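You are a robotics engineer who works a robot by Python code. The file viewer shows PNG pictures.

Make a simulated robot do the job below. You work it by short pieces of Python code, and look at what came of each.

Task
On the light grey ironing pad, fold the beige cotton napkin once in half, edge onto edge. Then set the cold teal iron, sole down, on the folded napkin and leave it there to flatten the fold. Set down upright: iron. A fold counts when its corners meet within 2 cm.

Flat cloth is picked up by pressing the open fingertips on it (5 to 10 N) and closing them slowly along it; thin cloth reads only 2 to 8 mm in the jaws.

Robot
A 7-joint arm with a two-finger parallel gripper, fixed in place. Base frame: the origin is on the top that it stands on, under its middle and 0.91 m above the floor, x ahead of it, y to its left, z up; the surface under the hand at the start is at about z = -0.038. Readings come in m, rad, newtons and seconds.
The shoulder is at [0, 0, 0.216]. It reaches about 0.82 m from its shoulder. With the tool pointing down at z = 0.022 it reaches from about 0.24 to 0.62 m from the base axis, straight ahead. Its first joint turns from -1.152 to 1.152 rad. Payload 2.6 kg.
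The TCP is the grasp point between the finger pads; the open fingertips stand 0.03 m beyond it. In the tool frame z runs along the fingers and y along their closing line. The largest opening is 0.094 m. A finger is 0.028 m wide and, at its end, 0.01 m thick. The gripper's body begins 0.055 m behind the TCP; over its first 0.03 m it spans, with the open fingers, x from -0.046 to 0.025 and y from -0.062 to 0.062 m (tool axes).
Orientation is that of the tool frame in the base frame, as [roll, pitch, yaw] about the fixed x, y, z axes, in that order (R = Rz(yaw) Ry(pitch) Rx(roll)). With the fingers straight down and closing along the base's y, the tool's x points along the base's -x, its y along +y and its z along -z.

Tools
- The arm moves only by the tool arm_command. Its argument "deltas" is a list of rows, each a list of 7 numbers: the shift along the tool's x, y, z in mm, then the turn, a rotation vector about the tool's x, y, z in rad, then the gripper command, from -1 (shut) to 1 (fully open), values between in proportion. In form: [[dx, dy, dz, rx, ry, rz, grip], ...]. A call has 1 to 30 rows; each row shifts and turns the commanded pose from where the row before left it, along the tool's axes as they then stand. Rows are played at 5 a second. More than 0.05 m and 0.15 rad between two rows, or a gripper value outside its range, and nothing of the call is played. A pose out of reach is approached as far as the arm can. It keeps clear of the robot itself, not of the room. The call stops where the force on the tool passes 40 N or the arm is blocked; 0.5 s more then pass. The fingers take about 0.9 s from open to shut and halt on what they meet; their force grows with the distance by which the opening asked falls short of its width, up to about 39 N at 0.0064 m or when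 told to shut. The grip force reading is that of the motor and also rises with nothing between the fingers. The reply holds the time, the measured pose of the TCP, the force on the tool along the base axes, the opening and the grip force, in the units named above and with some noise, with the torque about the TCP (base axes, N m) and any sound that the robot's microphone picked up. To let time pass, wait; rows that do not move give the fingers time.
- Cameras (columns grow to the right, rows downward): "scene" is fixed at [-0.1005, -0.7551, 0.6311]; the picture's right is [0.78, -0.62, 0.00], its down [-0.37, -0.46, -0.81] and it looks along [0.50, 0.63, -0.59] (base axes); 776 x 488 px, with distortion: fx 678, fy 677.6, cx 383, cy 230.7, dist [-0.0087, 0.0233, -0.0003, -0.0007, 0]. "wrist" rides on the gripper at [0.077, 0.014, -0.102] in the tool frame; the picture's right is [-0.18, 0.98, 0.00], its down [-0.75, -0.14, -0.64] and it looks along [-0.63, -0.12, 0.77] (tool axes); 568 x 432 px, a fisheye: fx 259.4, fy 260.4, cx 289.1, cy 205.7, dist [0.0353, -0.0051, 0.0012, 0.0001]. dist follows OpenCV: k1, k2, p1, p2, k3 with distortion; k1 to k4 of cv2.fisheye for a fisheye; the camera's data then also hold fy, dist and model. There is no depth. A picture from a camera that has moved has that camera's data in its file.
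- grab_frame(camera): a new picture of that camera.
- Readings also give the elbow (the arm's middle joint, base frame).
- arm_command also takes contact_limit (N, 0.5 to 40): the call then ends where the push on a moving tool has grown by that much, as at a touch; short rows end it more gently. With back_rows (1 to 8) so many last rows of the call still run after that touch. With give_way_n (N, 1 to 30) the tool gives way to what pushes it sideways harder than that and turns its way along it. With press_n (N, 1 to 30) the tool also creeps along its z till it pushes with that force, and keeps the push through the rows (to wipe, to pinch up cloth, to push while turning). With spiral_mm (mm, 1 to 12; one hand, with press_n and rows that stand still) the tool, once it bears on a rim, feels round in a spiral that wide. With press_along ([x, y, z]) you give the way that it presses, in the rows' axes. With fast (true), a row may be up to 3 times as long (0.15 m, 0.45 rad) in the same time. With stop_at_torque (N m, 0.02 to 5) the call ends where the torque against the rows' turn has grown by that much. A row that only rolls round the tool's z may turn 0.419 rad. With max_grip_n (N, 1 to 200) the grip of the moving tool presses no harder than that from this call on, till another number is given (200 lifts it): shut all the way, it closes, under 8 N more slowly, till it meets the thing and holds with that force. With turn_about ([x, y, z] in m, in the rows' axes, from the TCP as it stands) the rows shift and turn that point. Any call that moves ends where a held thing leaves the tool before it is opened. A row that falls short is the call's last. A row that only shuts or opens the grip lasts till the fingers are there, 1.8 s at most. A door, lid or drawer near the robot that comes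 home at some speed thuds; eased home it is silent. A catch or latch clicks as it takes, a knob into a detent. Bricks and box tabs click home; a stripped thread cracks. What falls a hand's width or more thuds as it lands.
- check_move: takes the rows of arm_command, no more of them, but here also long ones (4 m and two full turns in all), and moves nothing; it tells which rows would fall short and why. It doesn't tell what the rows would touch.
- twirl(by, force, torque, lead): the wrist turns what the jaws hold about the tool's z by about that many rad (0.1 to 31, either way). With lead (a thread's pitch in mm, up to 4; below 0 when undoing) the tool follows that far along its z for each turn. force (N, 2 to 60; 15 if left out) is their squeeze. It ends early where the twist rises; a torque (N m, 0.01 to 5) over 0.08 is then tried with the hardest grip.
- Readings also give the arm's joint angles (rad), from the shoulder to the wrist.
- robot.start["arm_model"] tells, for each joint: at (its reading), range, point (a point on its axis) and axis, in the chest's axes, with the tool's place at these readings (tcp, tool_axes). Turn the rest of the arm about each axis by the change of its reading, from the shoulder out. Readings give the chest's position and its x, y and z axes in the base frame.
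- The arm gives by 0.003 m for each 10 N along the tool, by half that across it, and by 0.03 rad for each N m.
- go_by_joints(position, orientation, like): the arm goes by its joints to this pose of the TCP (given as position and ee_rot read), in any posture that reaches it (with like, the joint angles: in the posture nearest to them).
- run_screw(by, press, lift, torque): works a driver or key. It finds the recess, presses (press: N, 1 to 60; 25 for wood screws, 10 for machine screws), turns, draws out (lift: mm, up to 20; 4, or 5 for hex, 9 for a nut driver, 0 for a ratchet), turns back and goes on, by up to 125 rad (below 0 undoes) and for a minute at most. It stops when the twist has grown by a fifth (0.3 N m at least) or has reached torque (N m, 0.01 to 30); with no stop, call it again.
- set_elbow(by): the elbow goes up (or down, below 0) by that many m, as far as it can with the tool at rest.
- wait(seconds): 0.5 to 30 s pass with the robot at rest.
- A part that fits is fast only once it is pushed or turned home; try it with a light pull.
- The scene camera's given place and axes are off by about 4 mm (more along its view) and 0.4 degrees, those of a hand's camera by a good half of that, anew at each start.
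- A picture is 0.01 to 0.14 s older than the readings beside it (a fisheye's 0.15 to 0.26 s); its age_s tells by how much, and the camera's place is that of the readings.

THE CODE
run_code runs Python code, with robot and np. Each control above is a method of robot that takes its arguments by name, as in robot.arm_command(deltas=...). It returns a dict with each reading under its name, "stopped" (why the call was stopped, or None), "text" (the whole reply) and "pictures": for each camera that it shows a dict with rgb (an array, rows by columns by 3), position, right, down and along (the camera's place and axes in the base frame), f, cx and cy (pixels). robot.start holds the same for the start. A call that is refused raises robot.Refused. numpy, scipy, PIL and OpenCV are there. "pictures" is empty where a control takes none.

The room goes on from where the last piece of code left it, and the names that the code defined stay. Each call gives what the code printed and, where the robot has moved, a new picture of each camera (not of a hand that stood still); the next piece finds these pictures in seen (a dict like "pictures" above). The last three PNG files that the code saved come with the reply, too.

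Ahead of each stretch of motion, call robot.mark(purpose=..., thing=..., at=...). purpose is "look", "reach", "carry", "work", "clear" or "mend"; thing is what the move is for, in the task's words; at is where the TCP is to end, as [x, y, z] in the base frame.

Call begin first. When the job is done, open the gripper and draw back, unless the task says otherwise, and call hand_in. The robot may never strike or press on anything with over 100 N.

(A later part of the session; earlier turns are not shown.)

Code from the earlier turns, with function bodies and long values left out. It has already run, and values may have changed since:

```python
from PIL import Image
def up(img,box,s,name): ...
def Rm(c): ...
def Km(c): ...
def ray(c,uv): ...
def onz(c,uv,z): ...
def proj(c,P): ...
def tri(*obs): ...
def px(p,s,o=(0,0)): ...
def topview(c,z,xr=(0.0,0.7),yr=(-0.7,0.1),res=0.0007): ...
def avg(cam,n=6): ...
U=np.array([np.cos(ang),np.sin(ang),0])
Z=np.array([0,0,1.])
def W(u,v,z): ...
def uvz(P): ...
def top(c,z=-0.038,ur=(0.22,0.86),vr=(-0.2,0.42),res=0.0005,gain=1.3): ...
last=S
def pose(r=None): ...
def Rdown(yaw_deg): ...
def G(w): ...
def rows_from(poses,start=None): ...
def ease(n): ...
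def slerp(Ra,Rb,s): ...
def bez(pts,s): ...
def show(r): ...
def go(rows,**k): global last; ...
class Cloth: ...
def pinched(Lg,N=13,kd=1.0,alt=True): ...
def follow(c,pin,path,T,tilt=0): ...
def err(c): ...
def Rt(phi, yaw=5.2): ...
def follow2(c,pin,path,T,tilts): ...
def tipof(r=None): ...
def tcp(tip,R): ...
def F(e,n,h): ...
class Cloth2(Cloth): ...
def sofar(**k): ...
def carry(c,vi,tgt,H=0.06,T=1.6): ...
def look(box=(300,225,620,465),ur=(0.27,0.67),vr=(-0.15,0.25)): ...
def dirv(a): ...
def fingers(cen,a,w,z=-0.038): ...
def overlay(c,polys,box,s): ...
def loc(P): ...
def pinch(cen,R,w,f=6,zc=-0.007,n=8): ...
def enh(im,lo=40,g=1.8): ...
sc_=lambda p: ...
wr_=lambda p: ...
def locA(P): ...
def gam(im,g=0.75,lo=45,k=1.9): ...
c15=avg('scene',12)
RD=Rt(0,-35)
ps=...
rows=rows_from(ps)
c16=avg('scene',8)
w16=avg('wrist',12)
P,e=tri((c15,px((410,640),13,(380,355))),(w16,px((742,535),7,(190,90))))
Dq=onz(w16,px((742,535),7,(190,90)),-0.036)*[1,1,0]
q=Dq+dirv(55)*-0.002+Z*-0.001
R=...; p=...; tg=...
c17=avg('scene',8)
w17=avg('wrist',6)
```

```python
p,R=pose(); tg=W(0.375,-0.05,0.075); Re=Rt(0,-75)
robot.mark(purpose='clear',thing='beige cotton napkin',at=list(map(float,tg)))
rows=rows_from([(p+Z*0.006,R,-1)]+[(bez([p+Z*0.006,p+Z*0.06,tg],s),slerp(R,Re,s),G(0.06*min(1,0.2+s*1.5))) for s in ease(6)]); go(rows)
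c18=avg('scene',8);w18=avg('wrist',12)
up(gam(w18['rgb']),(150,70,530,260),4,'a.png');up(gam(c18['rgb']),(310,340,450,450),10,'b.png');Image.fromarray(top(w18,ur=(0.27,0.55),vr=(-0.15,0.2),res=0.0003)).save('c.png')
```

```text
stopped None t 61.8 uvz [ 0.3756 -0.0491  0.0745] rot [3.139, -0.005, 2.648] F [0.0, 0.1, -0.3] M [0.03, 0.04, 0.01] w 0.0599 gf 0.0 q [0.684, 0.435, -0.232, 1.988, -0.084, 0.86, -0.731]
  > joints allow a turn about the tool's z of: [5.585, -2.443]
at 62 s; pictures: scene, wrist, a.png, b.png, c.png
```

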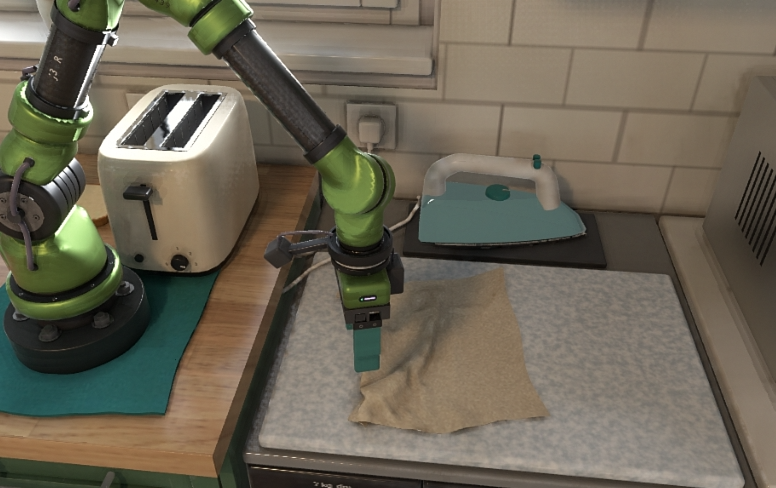

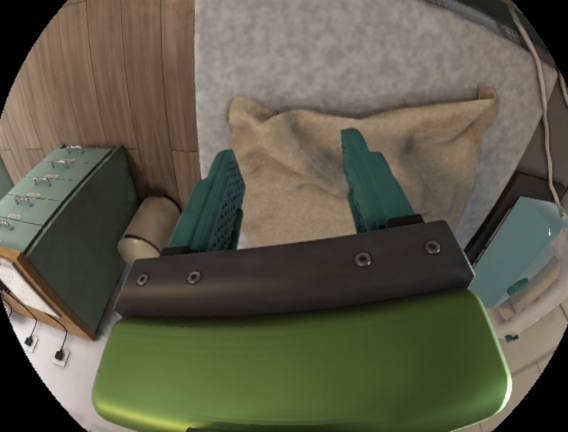

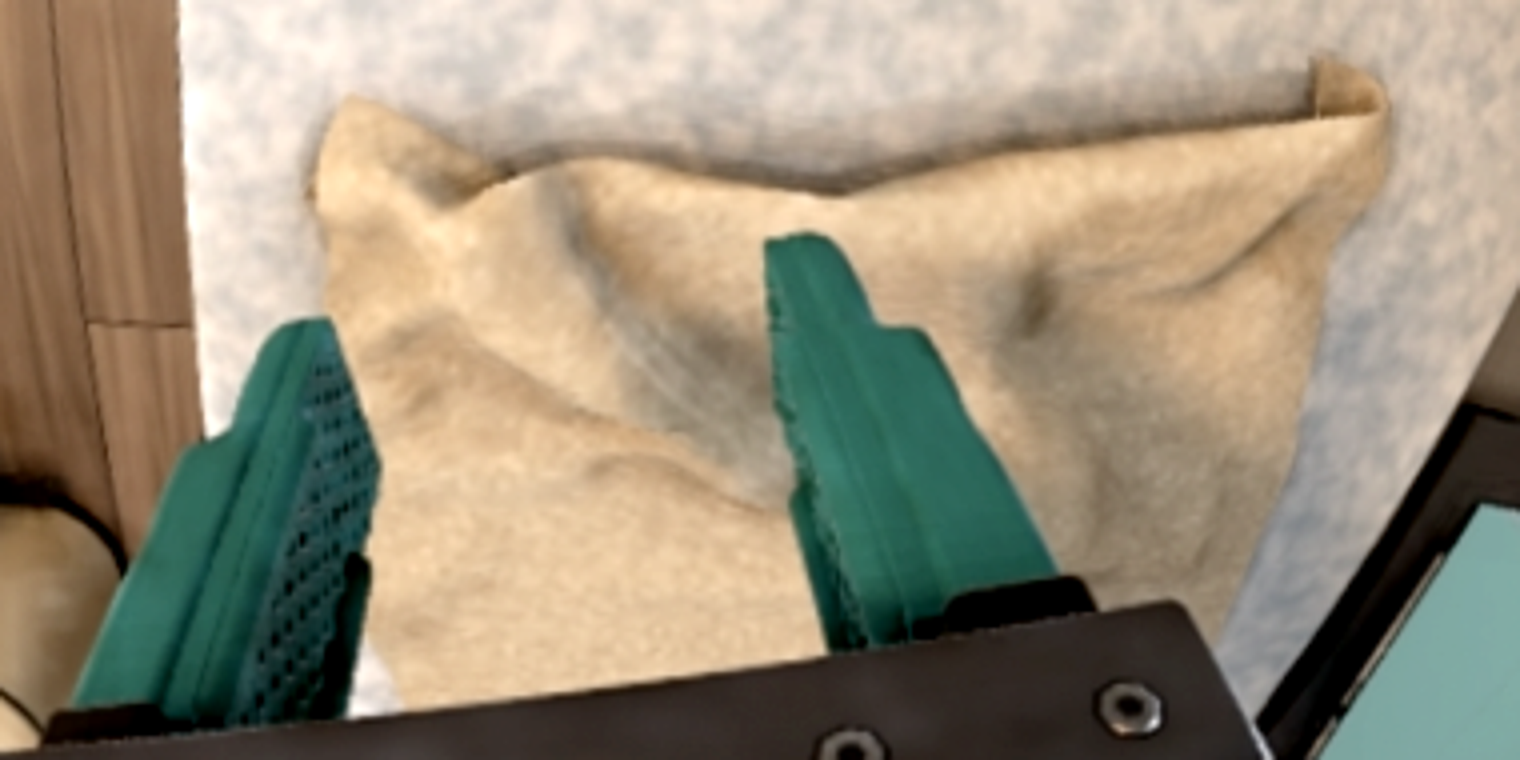

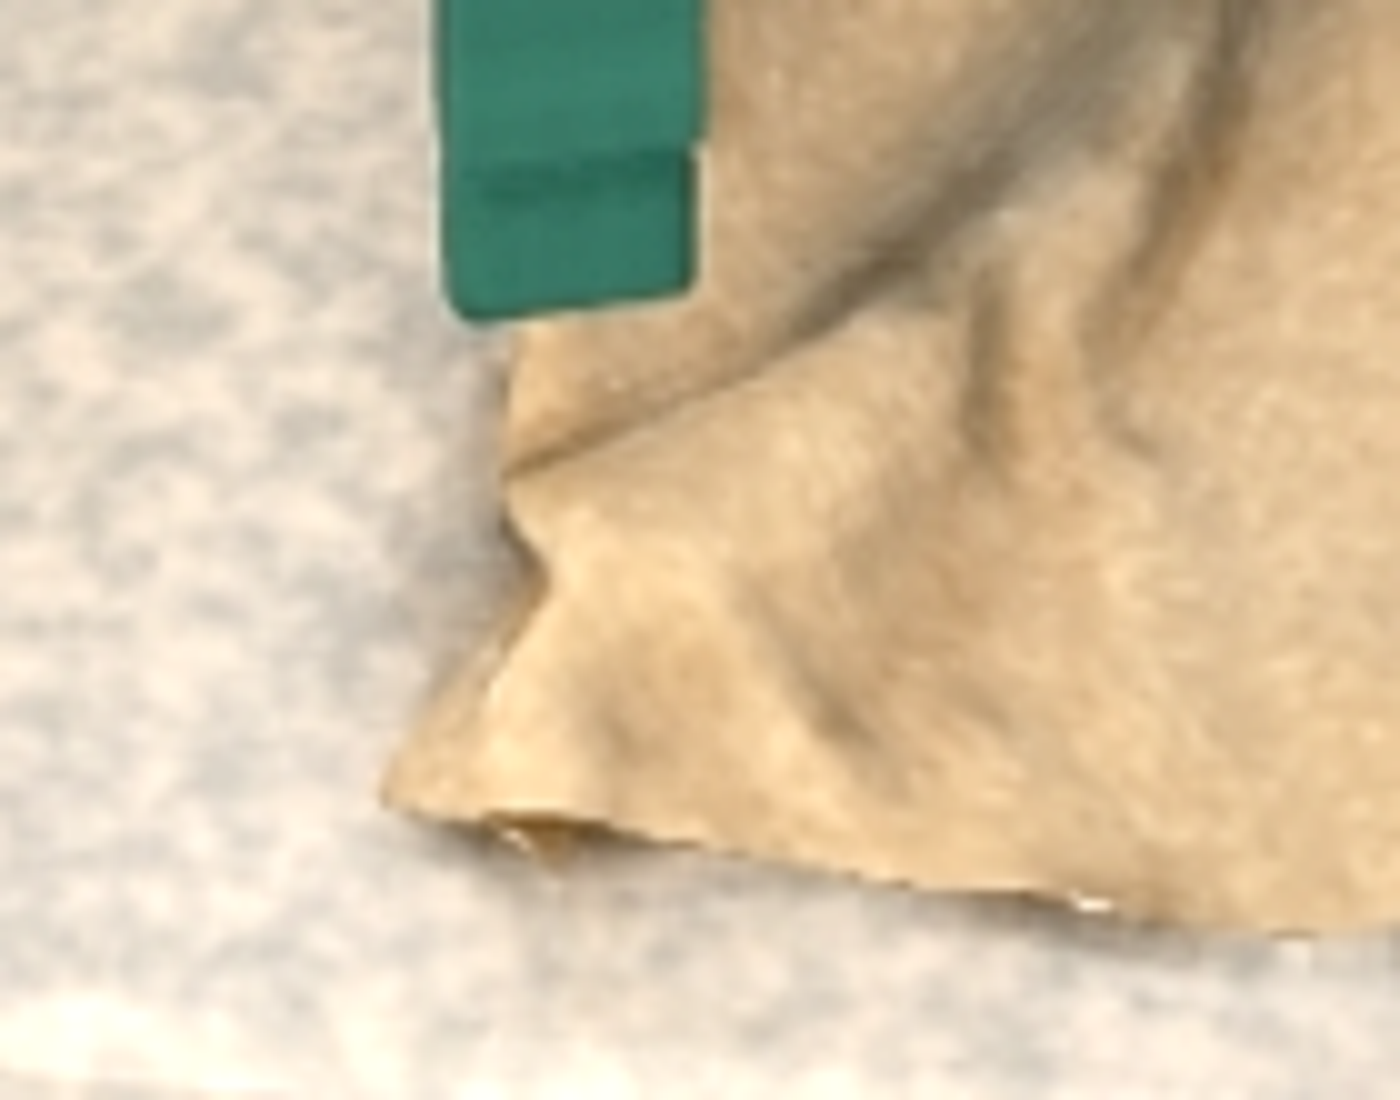

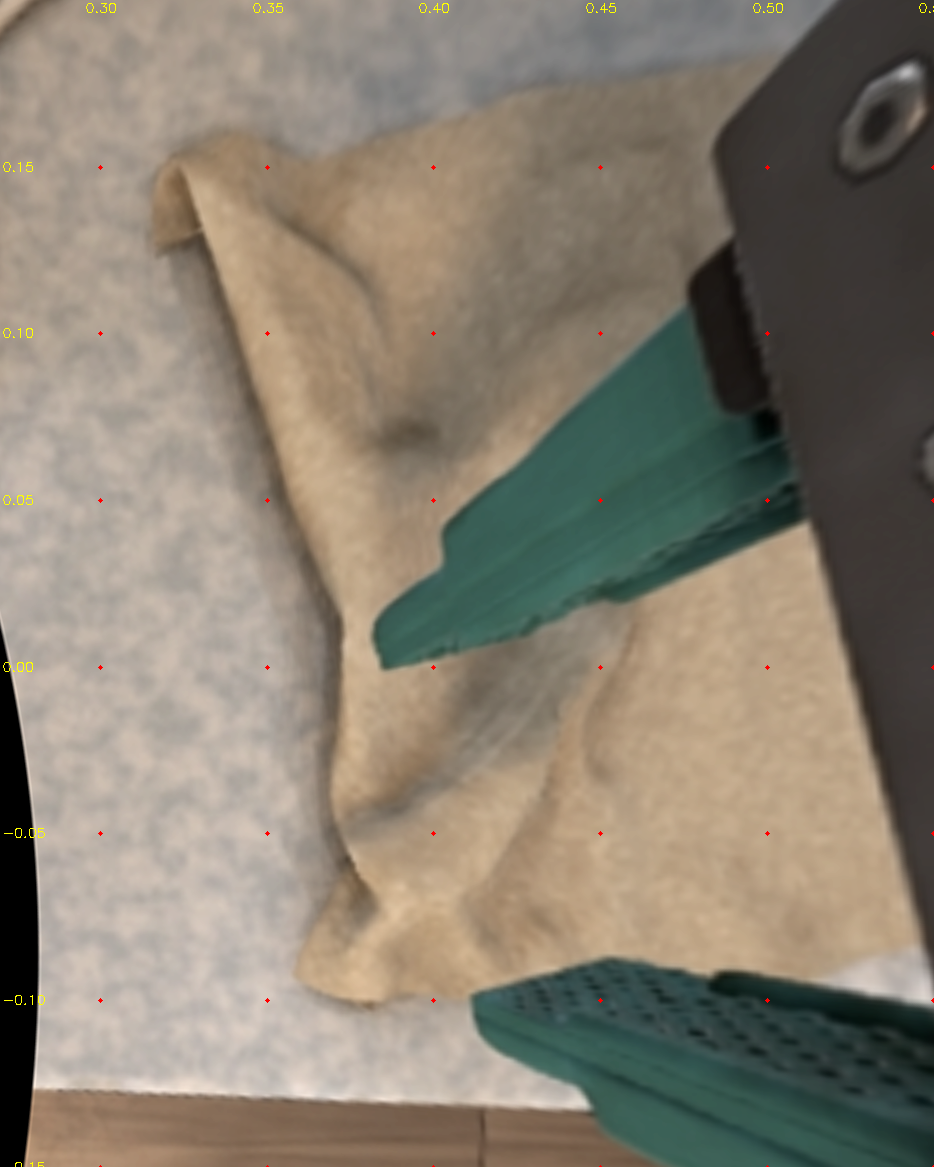

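```python
P,e=tri((c16,px((258,330),12,(315,270))),(w18,px((1314,57),4,(150,70)))); print('A tip',uvz(P),e,uvz(onz(c16,px((258,330),12,(315,270)),-0.037)),uvz(onz(w18,px((1314,57),4,(150,70)),-0.037)))
P,e=tri((c16,px((328,203),12,(315,270))),(w18,px((1382,112),4,(150,70)))); print('vertex',uvz(P),e)
def yawpath(a0,a1,s,t0=0,t1=0): return Rt(t0+(t1-t0)*s,a0+(a1-a0)*s)
p,R=pose(); tg=W(0.308,0.122,0.022)
def trap(n,k=3):
    w=np.minimum(np.minimum(np.arange(1,n+1),np.arange(n,0,-1))/k,1); return np.cumsum(w)/w.sum()
ps=[(bez([p,W(0.33,0.05,0.09),tg+Z*0.05,tg],s),yawpath(-75,105,s),G(0.06-0.03*s)) for s in trap(24,3)]
rows=rows_from(ps); print(np.abs(np.array(rows)).max(0)); chk=robot.check_move(deltas=rows)['text']; print(chk)
if chk.startswith('every'):
    robot.mark(purpose='mend',thing='beige cotton napkin',at=list(map(float,W(0.312,0.122,-0.007))))
    go(rows)
    c19=avg('scene',6);w19=avg('wrist',10)
    up(gam(w19['rgb']),(190,30,400,230),6,'a.png');Image.fromarray(top(w19,ur=(0.26,0.42),vr=(0.04,0.2),res=0.00015)).save('b.png');up(gam(c19['rgb']),(300,255,410,345),10,'c.png')
```

```text
A tip [ 0.3156  0.1219 -0.0366] [0.0012 0.0012] [ 0.3149  0.121  -0.037 ] [ 0.3164  0.1235 -0.037 ]
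vertex [ 0.322   0.1431 -0.0323] [0.0023 0.0023]
[ 9.0943 14.2089  6.2222  0.0027  0.0049  0.1428  0.3617]
every row is in reach
stopped None t 67.2 uvz [0.3063 0.1221 0.0189] rot [3.137, 0.0, -0.483] F [-0.4, 0.4, -0.6] M [0.0, -0.02, -0.03] w 0.0299 gf 0.1 q [0.745, 0.496, 0.421, 2.203, -0.564, 0.599, -2.819]
  > joints allow a turn about the tool's z of: [6.283, -0.524]
at 67 s; pictures: scene, wrist, a.png, b.png, c.png
```

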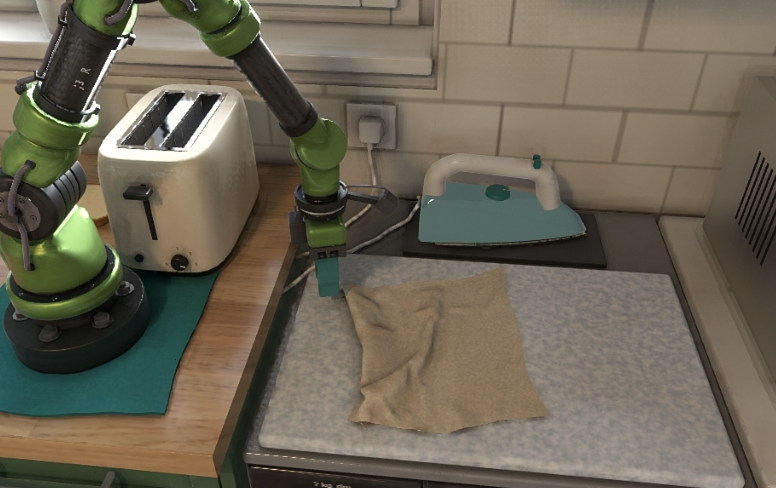

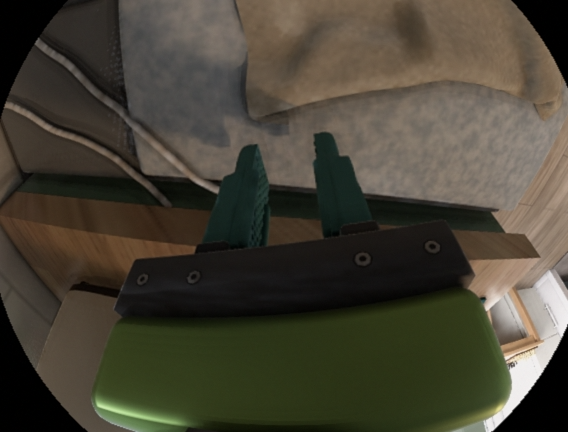

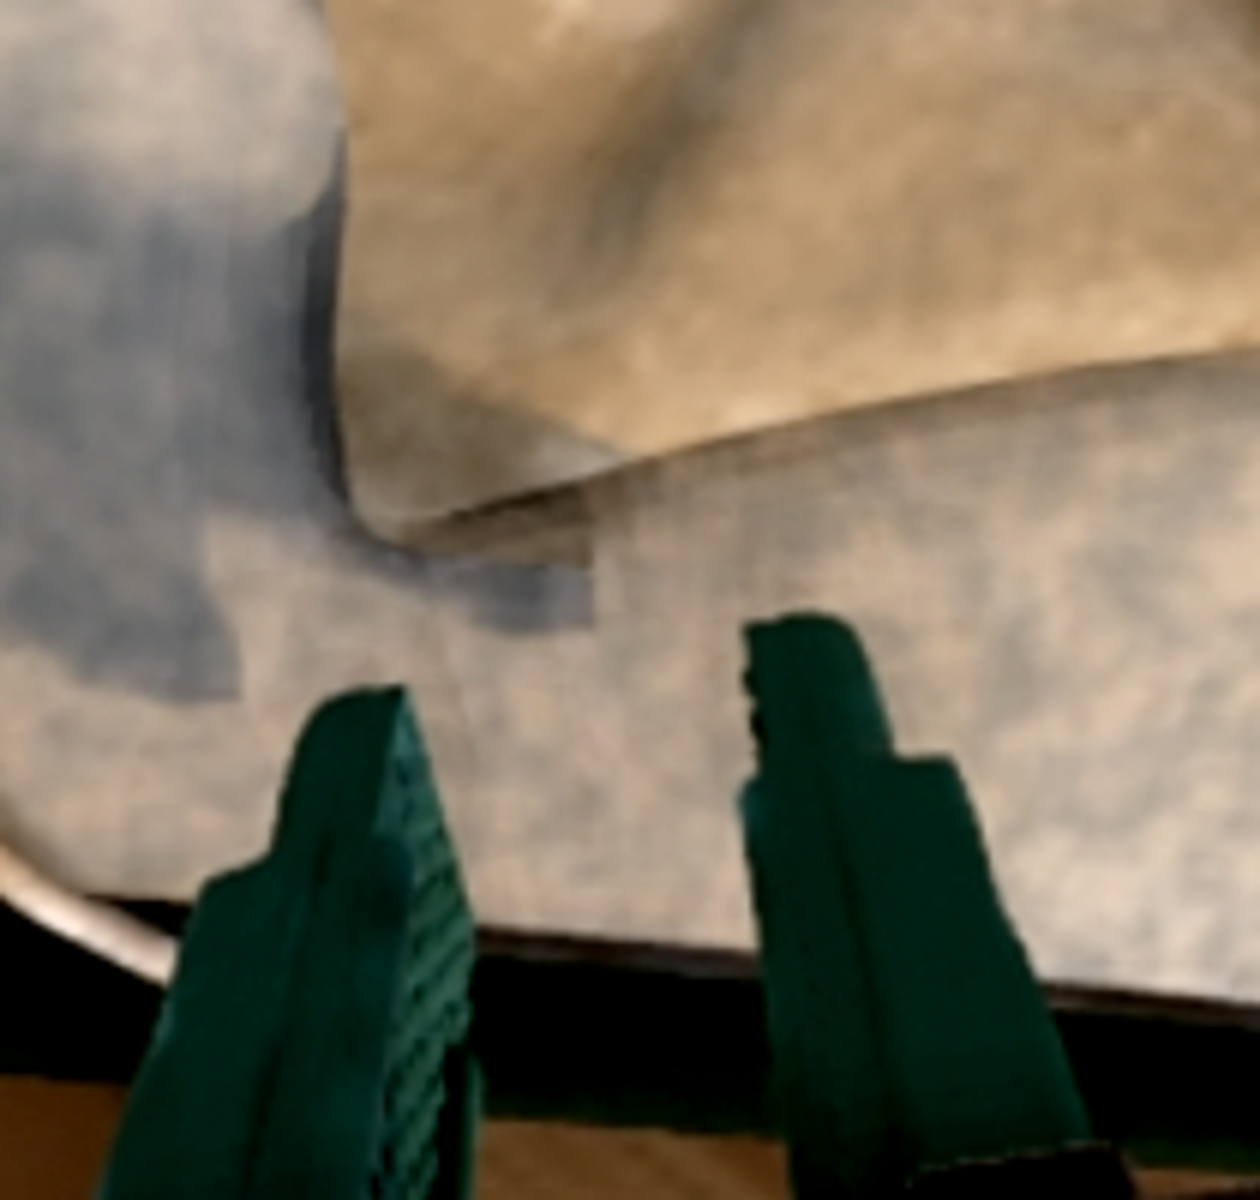

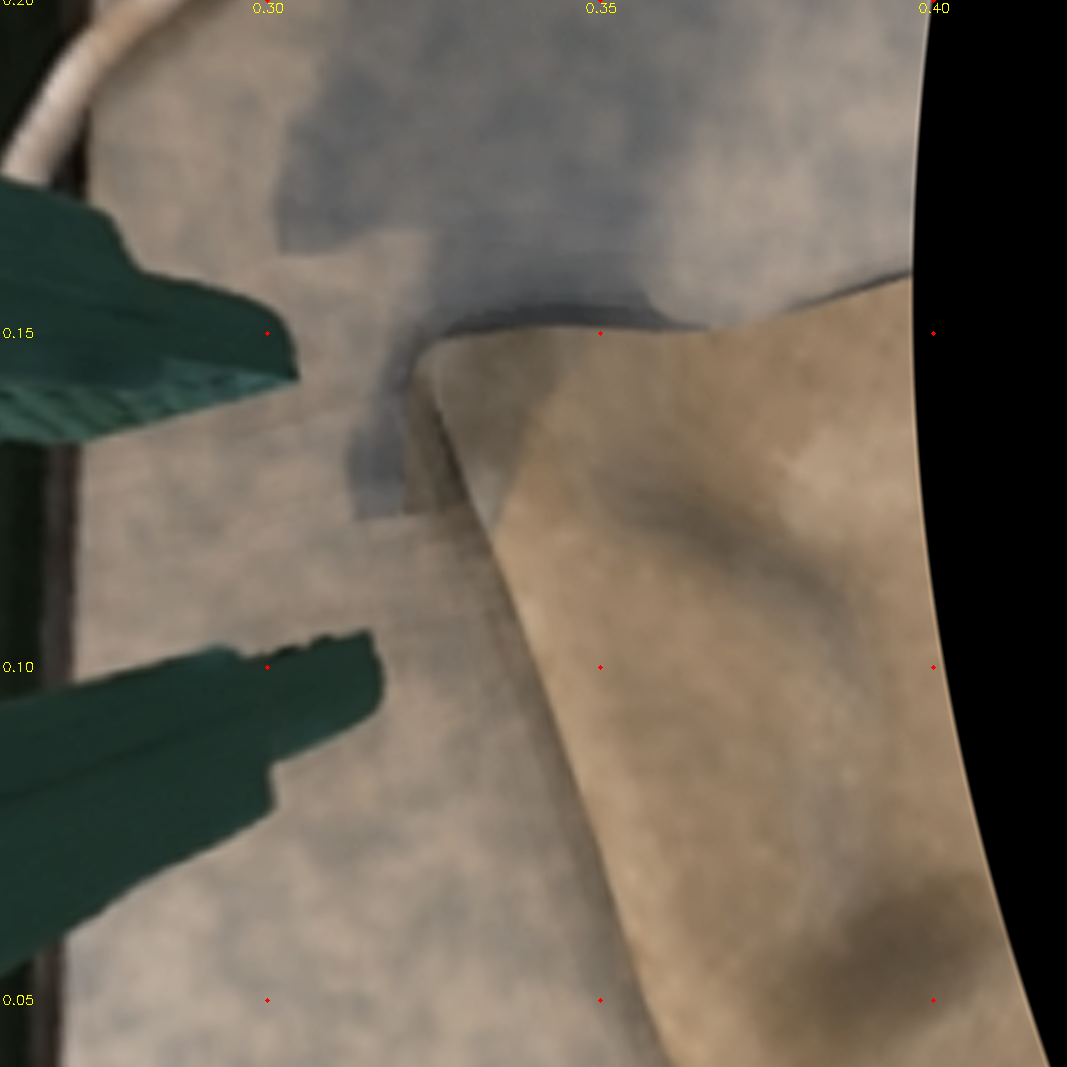

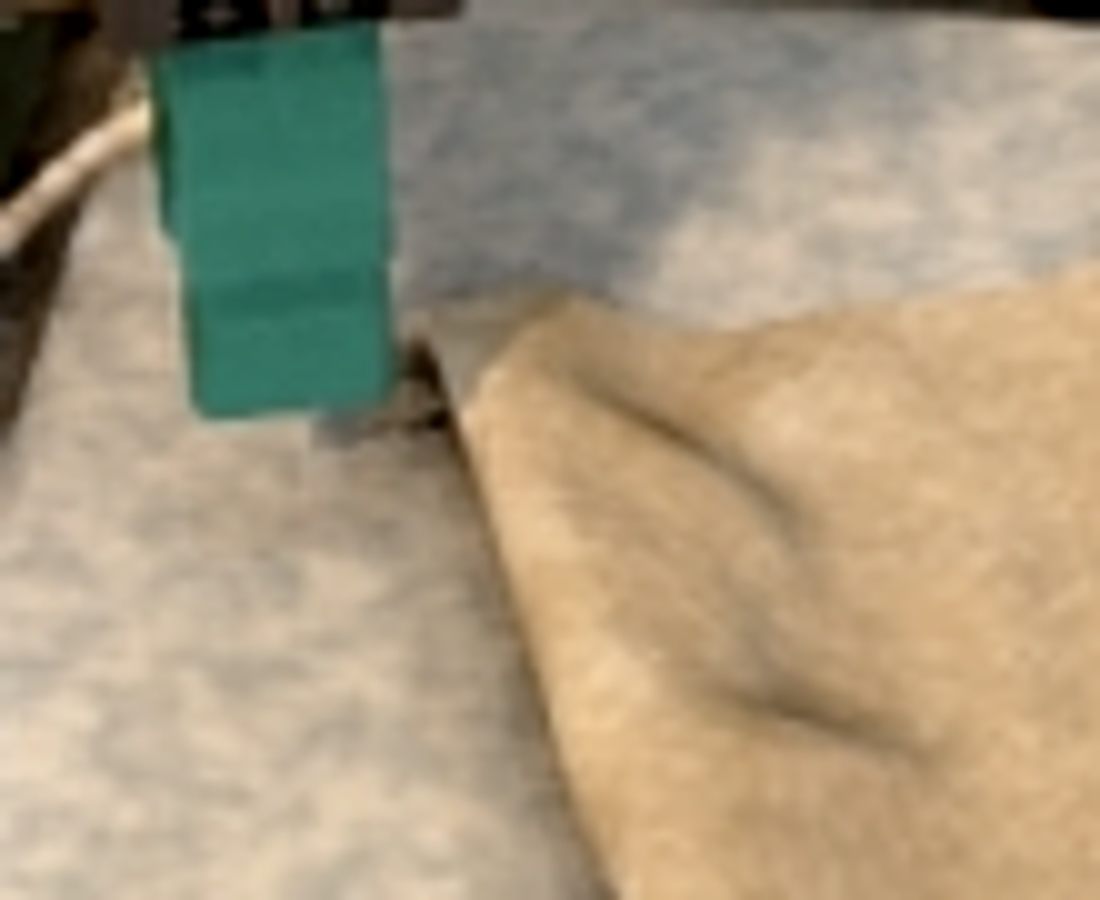

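```python
p,R=pose()
for y,q in[(-0.015,(403,688)),(0.015,(748,624))]:
    print(proj(w19,p+R.apply([0.014,y,0.03]))[0],px(q,6,(190,30)))
    d=ray(w19,px(q,6,(190,30))); dl=R.inv().apply(d); o=R.inv().apply(w19['position']-p); print(o+dl*(0.03-o[2])/dl[2])
P,e=tri((c16,px((258,330),12,(315,270))),(w18,px((1314,57),4,(150,70))),(w19,px((592,566),6,(190,30)))); print(uvz(P),e)
P,e=tri((w18,px((1314,57),4,(150,70))),(w19,px((592,566),6,(190,30)))); print(uvz(P),e)
for z in(-0.038,-0.036,-0.034): print(uvz(onz(w19,px((592,566),6,(190,30)),z)),uvz(onz(w19,px((590,480),6,(190,30)),z+0.006)))
```

```text
[257.3191 147.4616] (256.75, 144.25)
[ 0.0161 -0.0148  0.03  ]
[309.2138 138.5219] (314.25, 133.58333333333331)
[0.0165 0.0182 0.03  ]
[ 0.3169  0.1236 -0.0394] [0.0024 0.0015 0.0032]
[ 0.3183  0.1237 -0.0392] [0.0021 0.0021]
[ 0.3207  0.1228 -0.038 ] [ 0.3326  0.124  -0.032 ]
[ 0.3215  0.1229 -0.036 ] [ 0.3333  0.124  -0.03  ]
[ 0.3224  0.1229 -0.034 ] [ 0.334   0.1241 -0.028 ]
at 67 s; pictures: none, as the robot has not moved
```

```python
p,R=pose(); RA=Rt(0,105); q=W(0.3145,0.1244,-0.002)
go(rows_from([(bez([p,q+Z*0.010-dirv(15)*0.004,q],s),RA,g) for s,g in zip(ease(4),[G(0.012),-1,-1,-1])]))
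go([[0,0,0,0,0,0,-1]]*5,press_n=4)
if last['wrist_force'][2]>2:
    p,R=pose(); z0=p[2]; H0=p+dirv(15)*0.008; H1=W(0.301,0.131,z0)
    ps=[(H0+(H1-H0)*s-dirv(15-55*s)*0.008,Rt(0,105-55*s),-1) for s in np.arange(1,11)/10]
    robot.mark(purpose='mend',thing='beige cotton napkin',at=list(map(float,ps[-1][0])))
    go(rows_from(ps),press_n=4)
c20=avg('scene',6);w20=avg('wrist',8)
up(gam(w20['rgb']),(150,0,420,230),5,'a.png');up(enh(c20['rgb']),(290,240,560,450),6,'b.png')
```

```text
stopped None t 68.4 uvz [ 0.315   0.1251 -0.0023] rot [-3.136, -0.001, -0.493] F [-0.9, -0.3, -0.5] M [0.0, -0.01, 0.01] w 0.0 gf 29.7 q [0.716, 0.571, 0.384, 2.169, -0.586, 0.548, -2.775]
  > joints allow a turn about the tool's z of: [6.283, -0.524]
stopped None t 69.6 uvz [ 0.3155  0.1249 -0.0061] rot [-3.136, -0.001, -0.493] F [-0.8, -0.5, 3.4] M [0.0, 0.0, 0.02] w 0.0 gf 30.5 q [0.705, 0.588, 0.372, 2.168, -0.595, 0.531, -2.758]
  > mean force: [0.33, -0.14, 0.19]
  > joints allow a turn about the tool's z of: [6.283, -0.524]
stopped None t 72.3 uvz [ 0.2944  0.1351 -0.0067] rot [-3.139, -0.006, -1.457] F [0.9, -1.7, 5.5] M [-0.11, -0.07, 0.0] w 0.0 gf 30.3 q [0.452, 0.536, 0.148, 2.22, -0.323, 0.456, -1.934]
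  > joints allow a turn about the tool's z of: [6.283, -1.571]
at 72 s; pictures: scene, wrist, a.png, b.png
```

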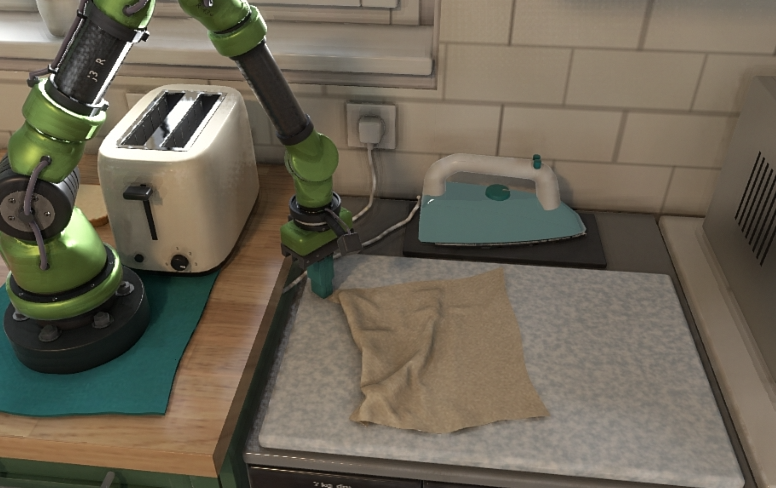

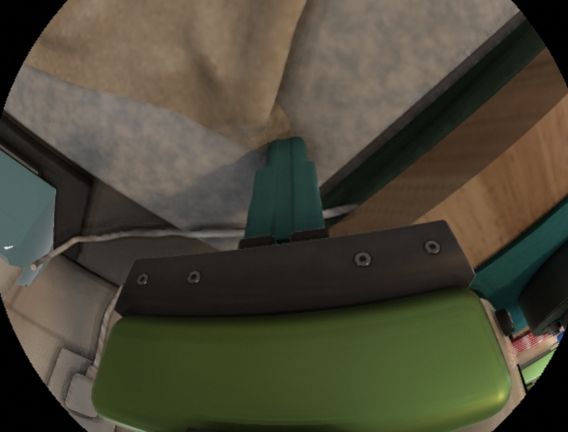

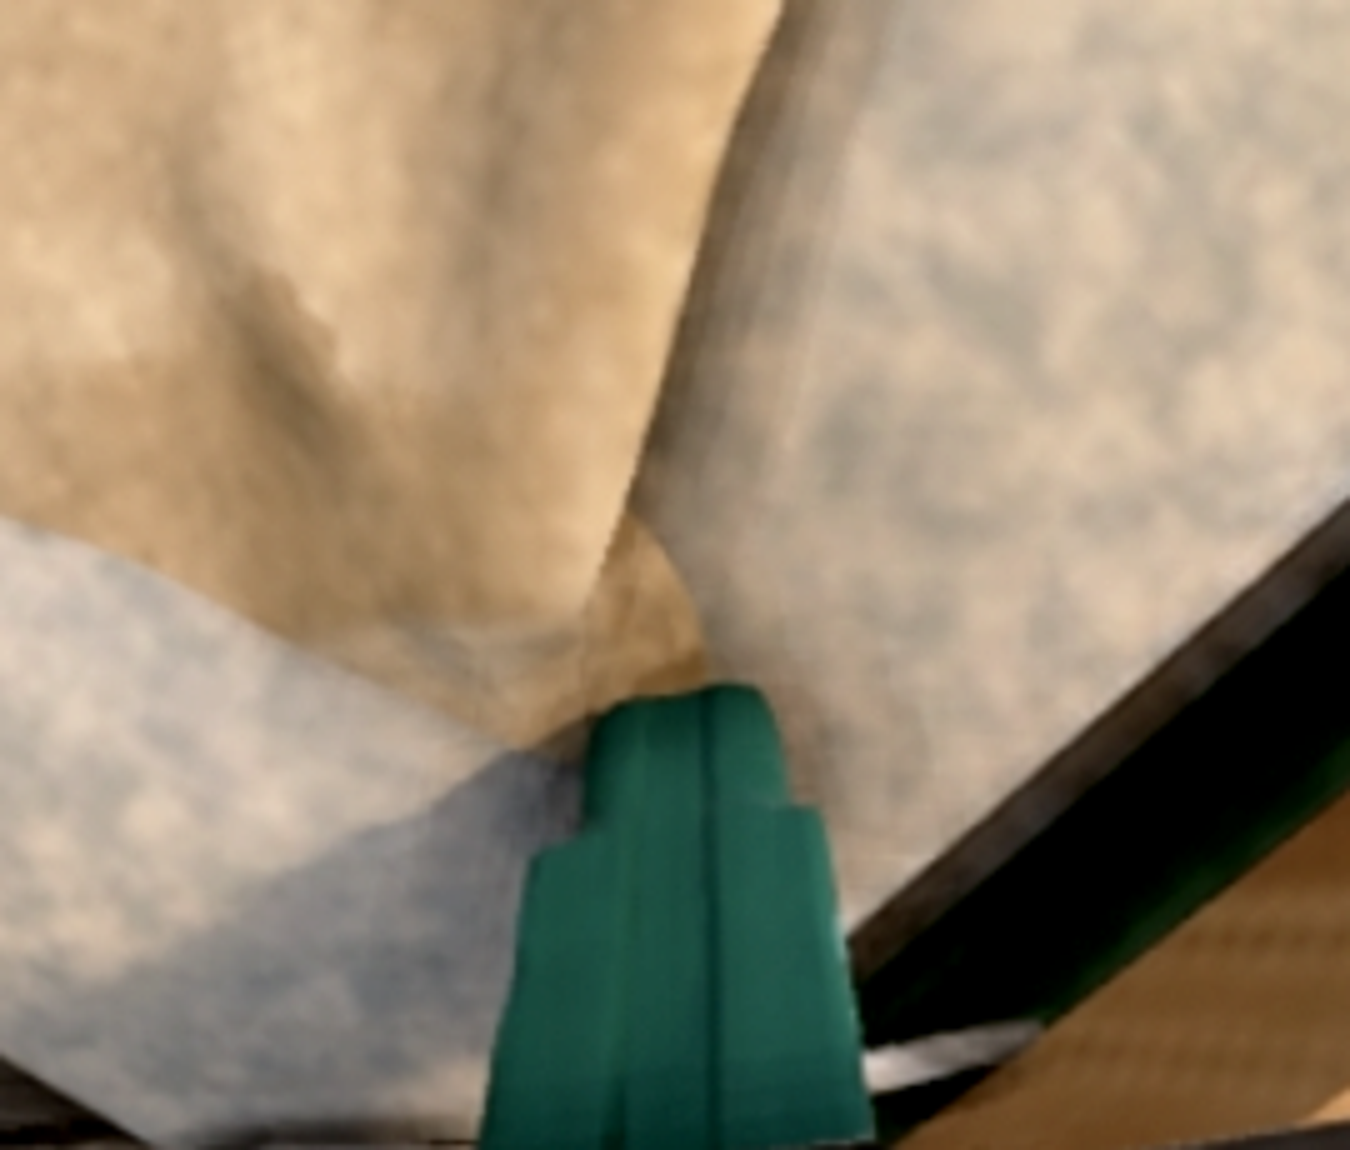

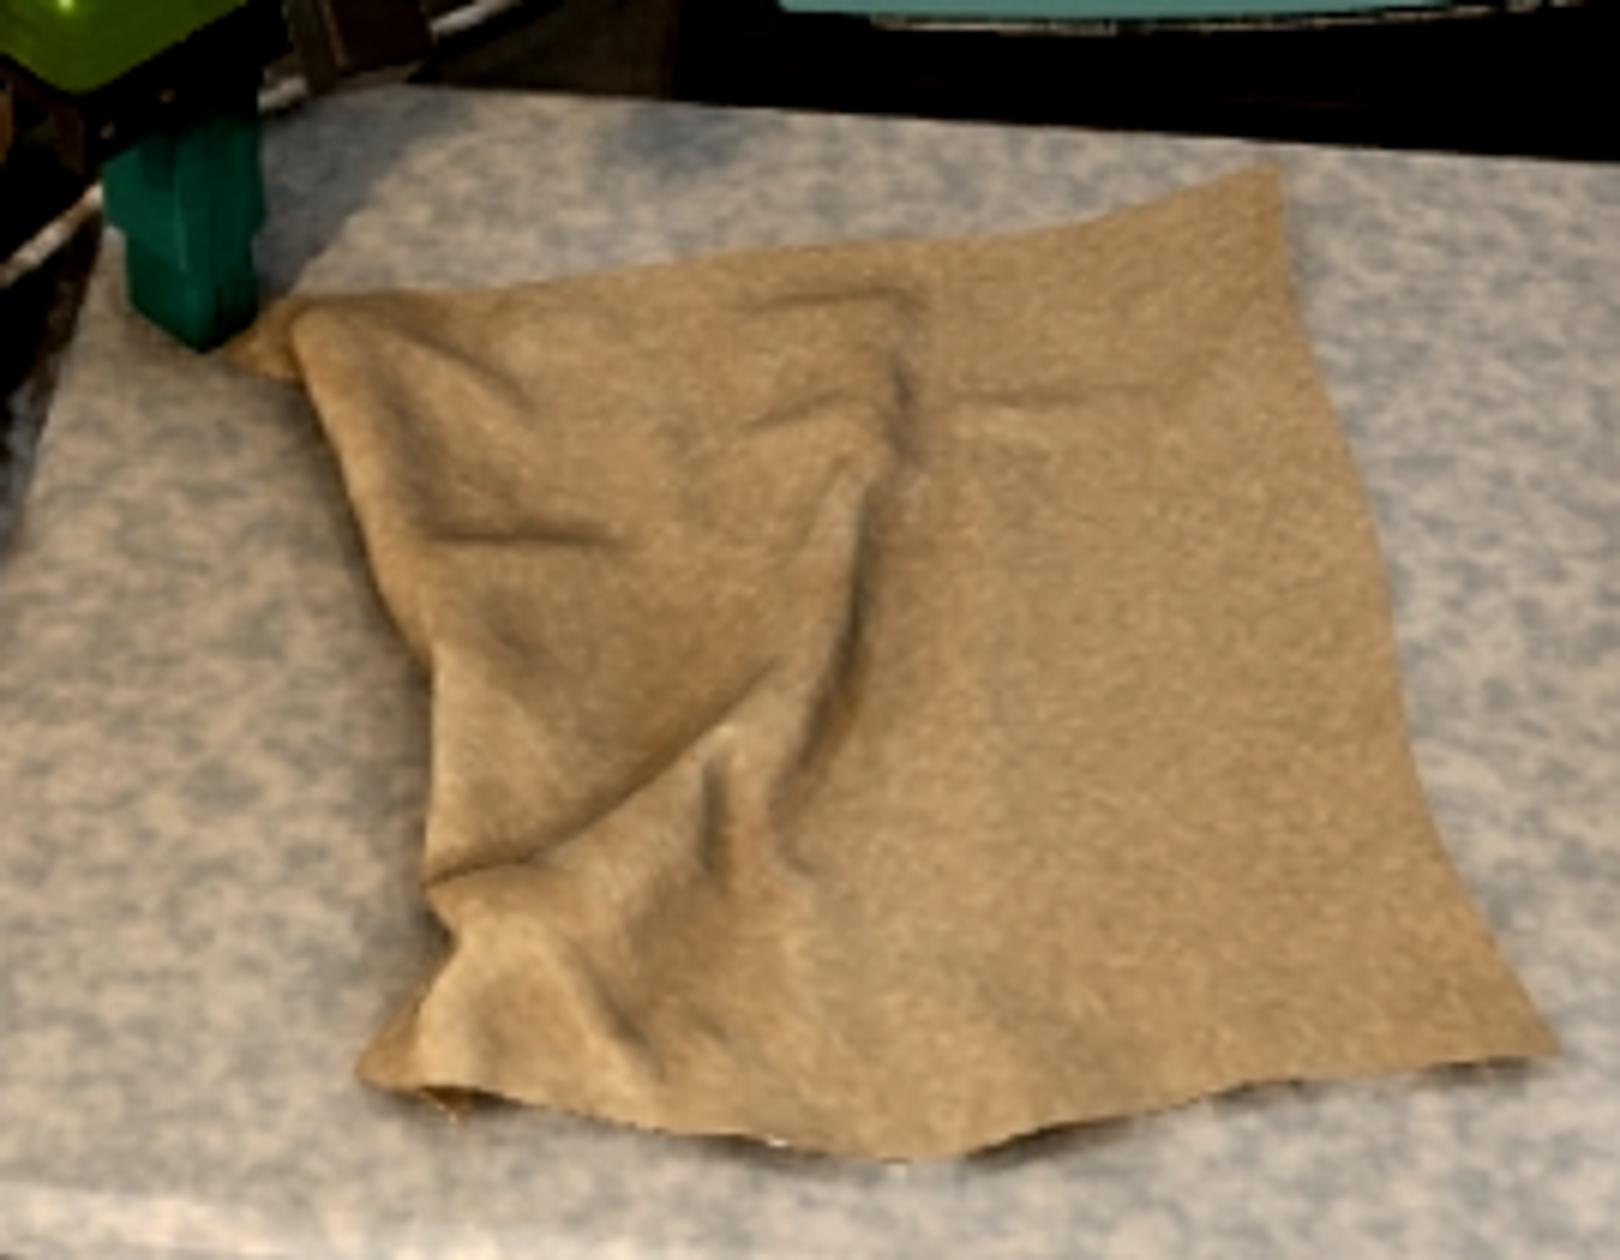

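```python
p,R=pose(); z0=p[2]; H0=p+dirv(-40)*0.008; H1=H0+dirv(118)*0.017
ps=[(H0+(H1-H0)*s-dirv(-40-22*s)*0.008,Rt(0,50-22*s),-1) for s in np.arange(1,7)/6]
robot.mark(purpose='mend',thing='beige cotton napkin',at=list(map(float,ps[-1][0])))
go(rows_from(ps),press_n=4)
c21=avg('scene',6);w21=avg('wrist',8)
up(gam(w21['rgb']),(150,0,420,230),5,'a.png');up(gam(c21['rgb']),(300,255,420,365),10,'b.png')
```

```text
stopped None t 73.8 uvz [ 0.2892  0.1524 -0.0081] rot [3.132, -0.003, -1.829] F [-0.4, -2.0, 3.9] M [-0.09, -0.03, -0.02] w 0.0 gf 30.7 q [0.325, 0.539, 0.065, 2.204, -0.211, 0.473, -1.616]
  > joints allow a turn about the tool's z of: [6.283, -2.094]
at 74 s; pictures: scene, wrist, a.png, b.png
```

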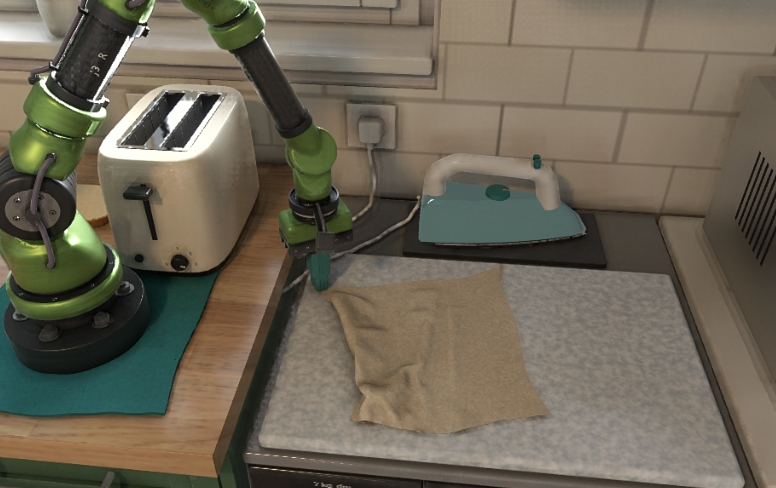

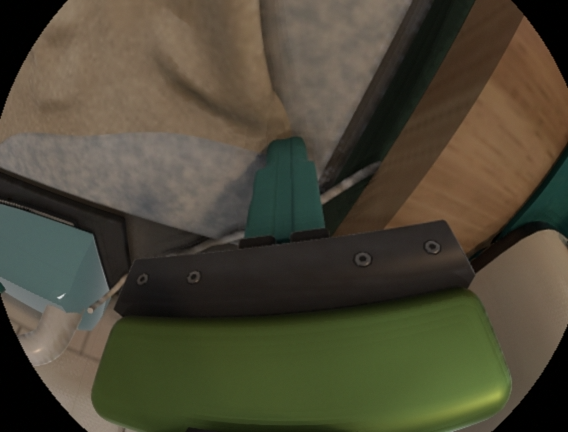

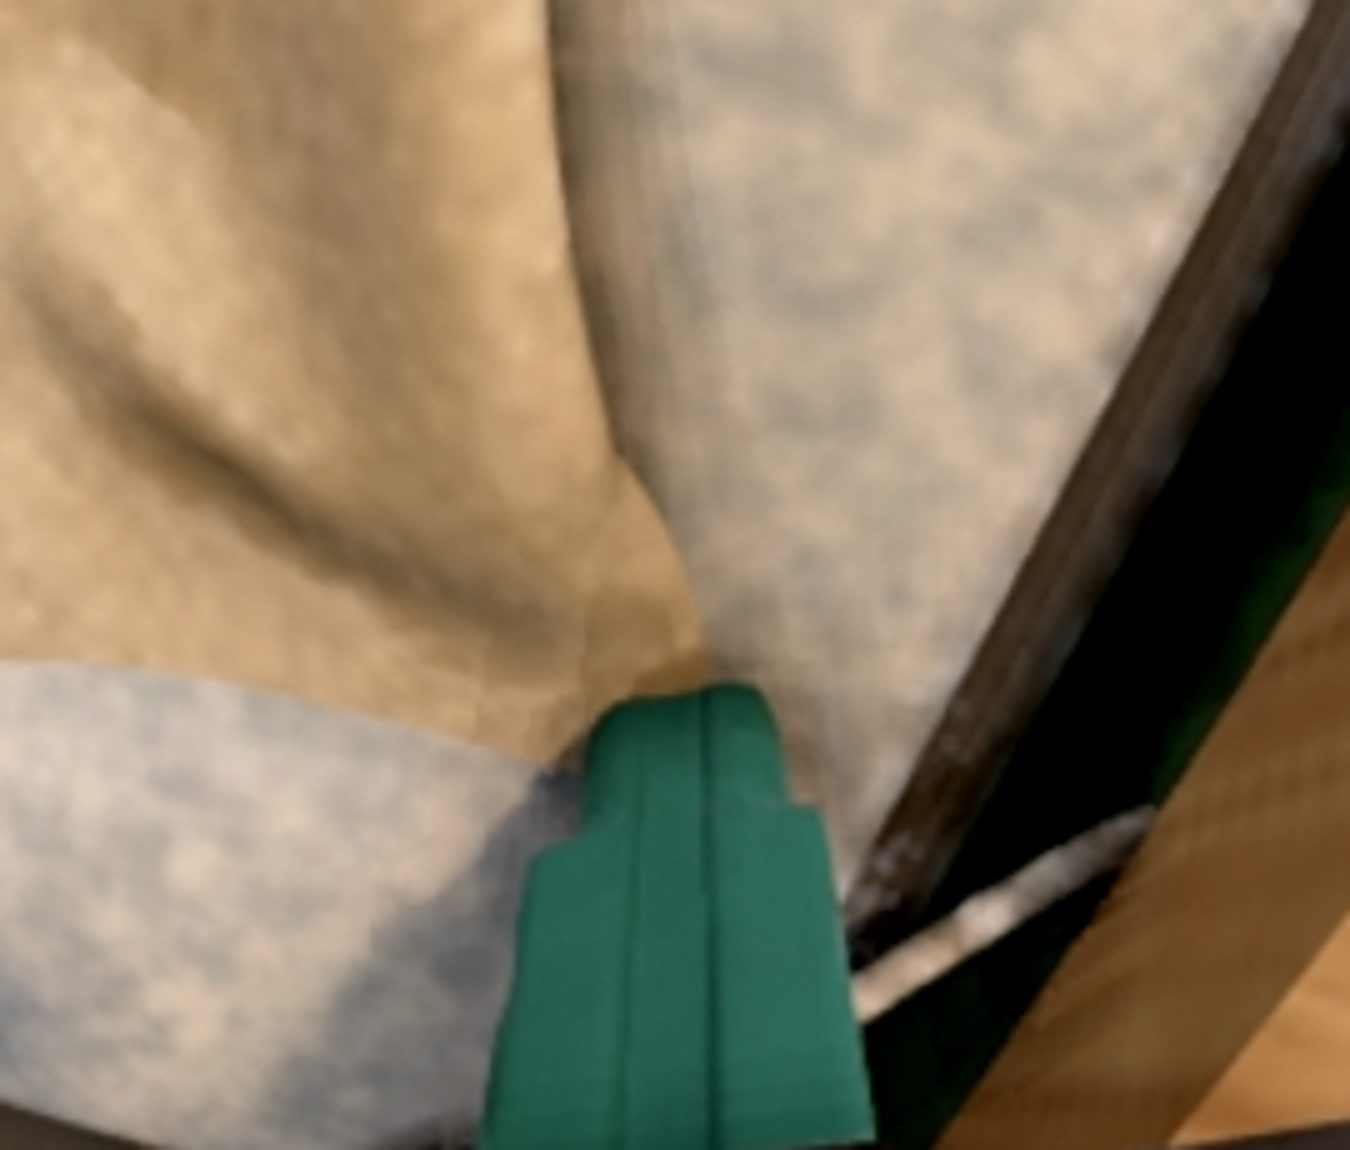

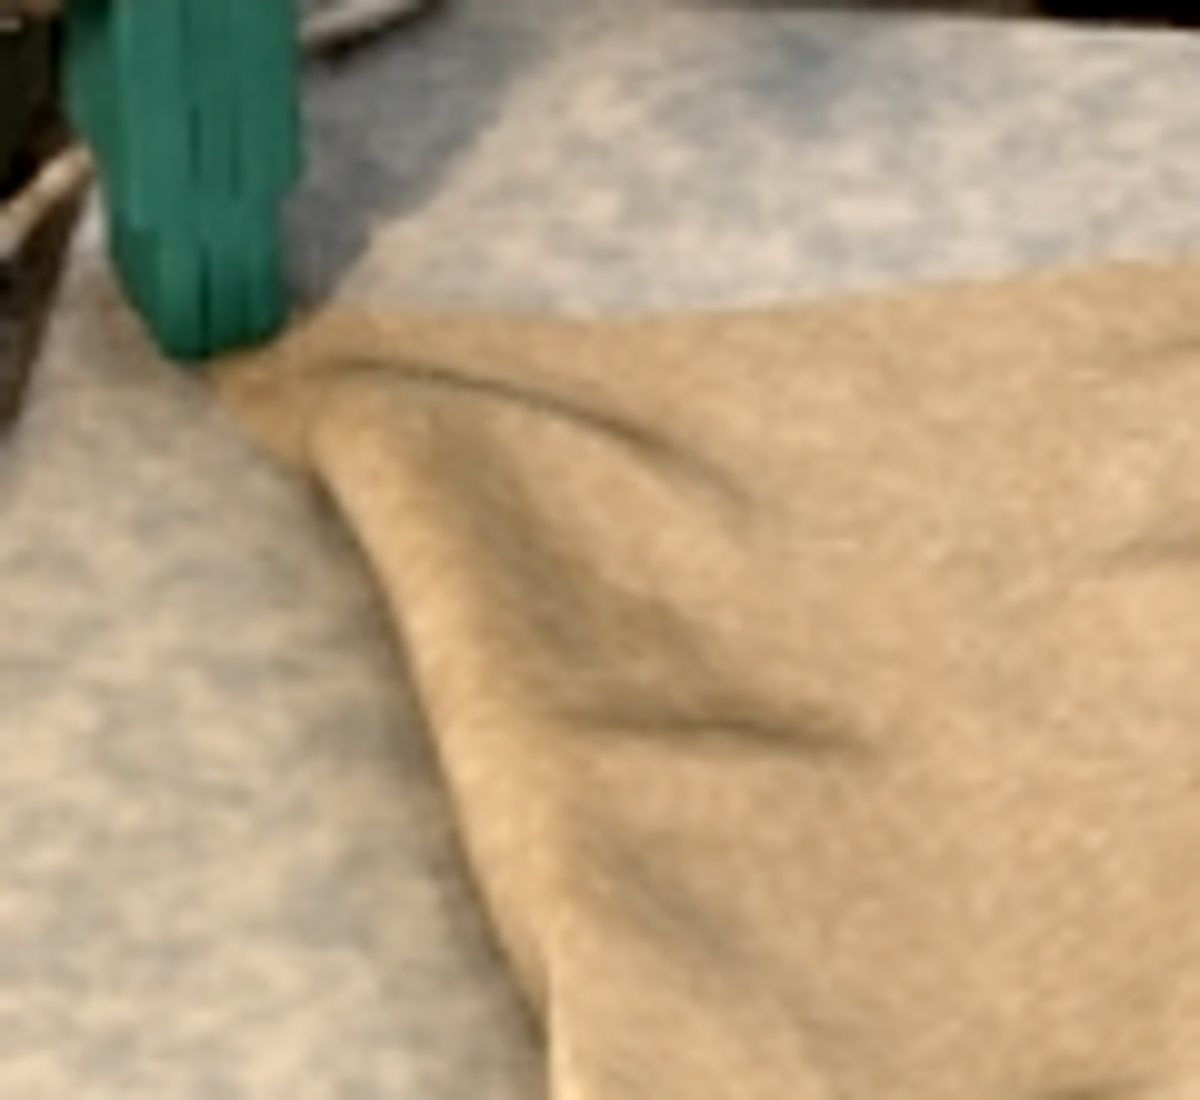

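```python
p,R=pose(); ax=-25; T0=W(0.291,0.146,0); cen=T0+dirv(ax)*0.018; tg=cen+Z*0.008
robot.mark(purpose='reach',thing='beige cotton napkin',at=list(map(float,cen-Z*0.007)))
ps=[(p+Z*0.006,R,-1)]+[(bez([p+Z*0.006,p+Z*0.024,tg+Z*0.006,tg],s),yawpath(28,65,s),G(0.008+0.02*min(1,s*1.5))) for s in trap(6,2)]
rows=rows_from(ps); print(np.abs(np.array(rows)).max(0)); go(rows)
c22=avg('scene',6);w22=avg('wrist',8)
def fixw(w):
    w=dict(w); R=pose()[1]; w['position']=np.array(w['position'])-R.apply([0.002,0.0015,0]); return w
w22=fixw(w22); w22['rgb']=gam(w22['rgb'])
Image.fromarray(overlay(w22,fingers(cen,65,0.028),(190,30,400,230),6)).save('a.png');Image.fromarray(top(w22,ur=(0.26,0.42),vr=(0.04,0.2),res=0.00015,gain=1)).save('b.png')
```

```text
[6.4771 1.5134 6.4348 0.0097 0.0027 0.1292 1.    ]
stopped None t 75.5 uvz [0.3077 0.1379 0.0085] rot [-3.139, 0.005, -1.194] F [-1.3, -0.2, 0.4] M [0.0, 0.0, -0.03] w 0.0278 gf 0.0 q [0.548, 0.52, 0.244, 2.175, -0.394, 0.55, -2.197]
  > joints allow a turn about the tool's z of: [6.283, -1.222]
at 76 s; pictures: scene, wrist, a.png, b.png
```

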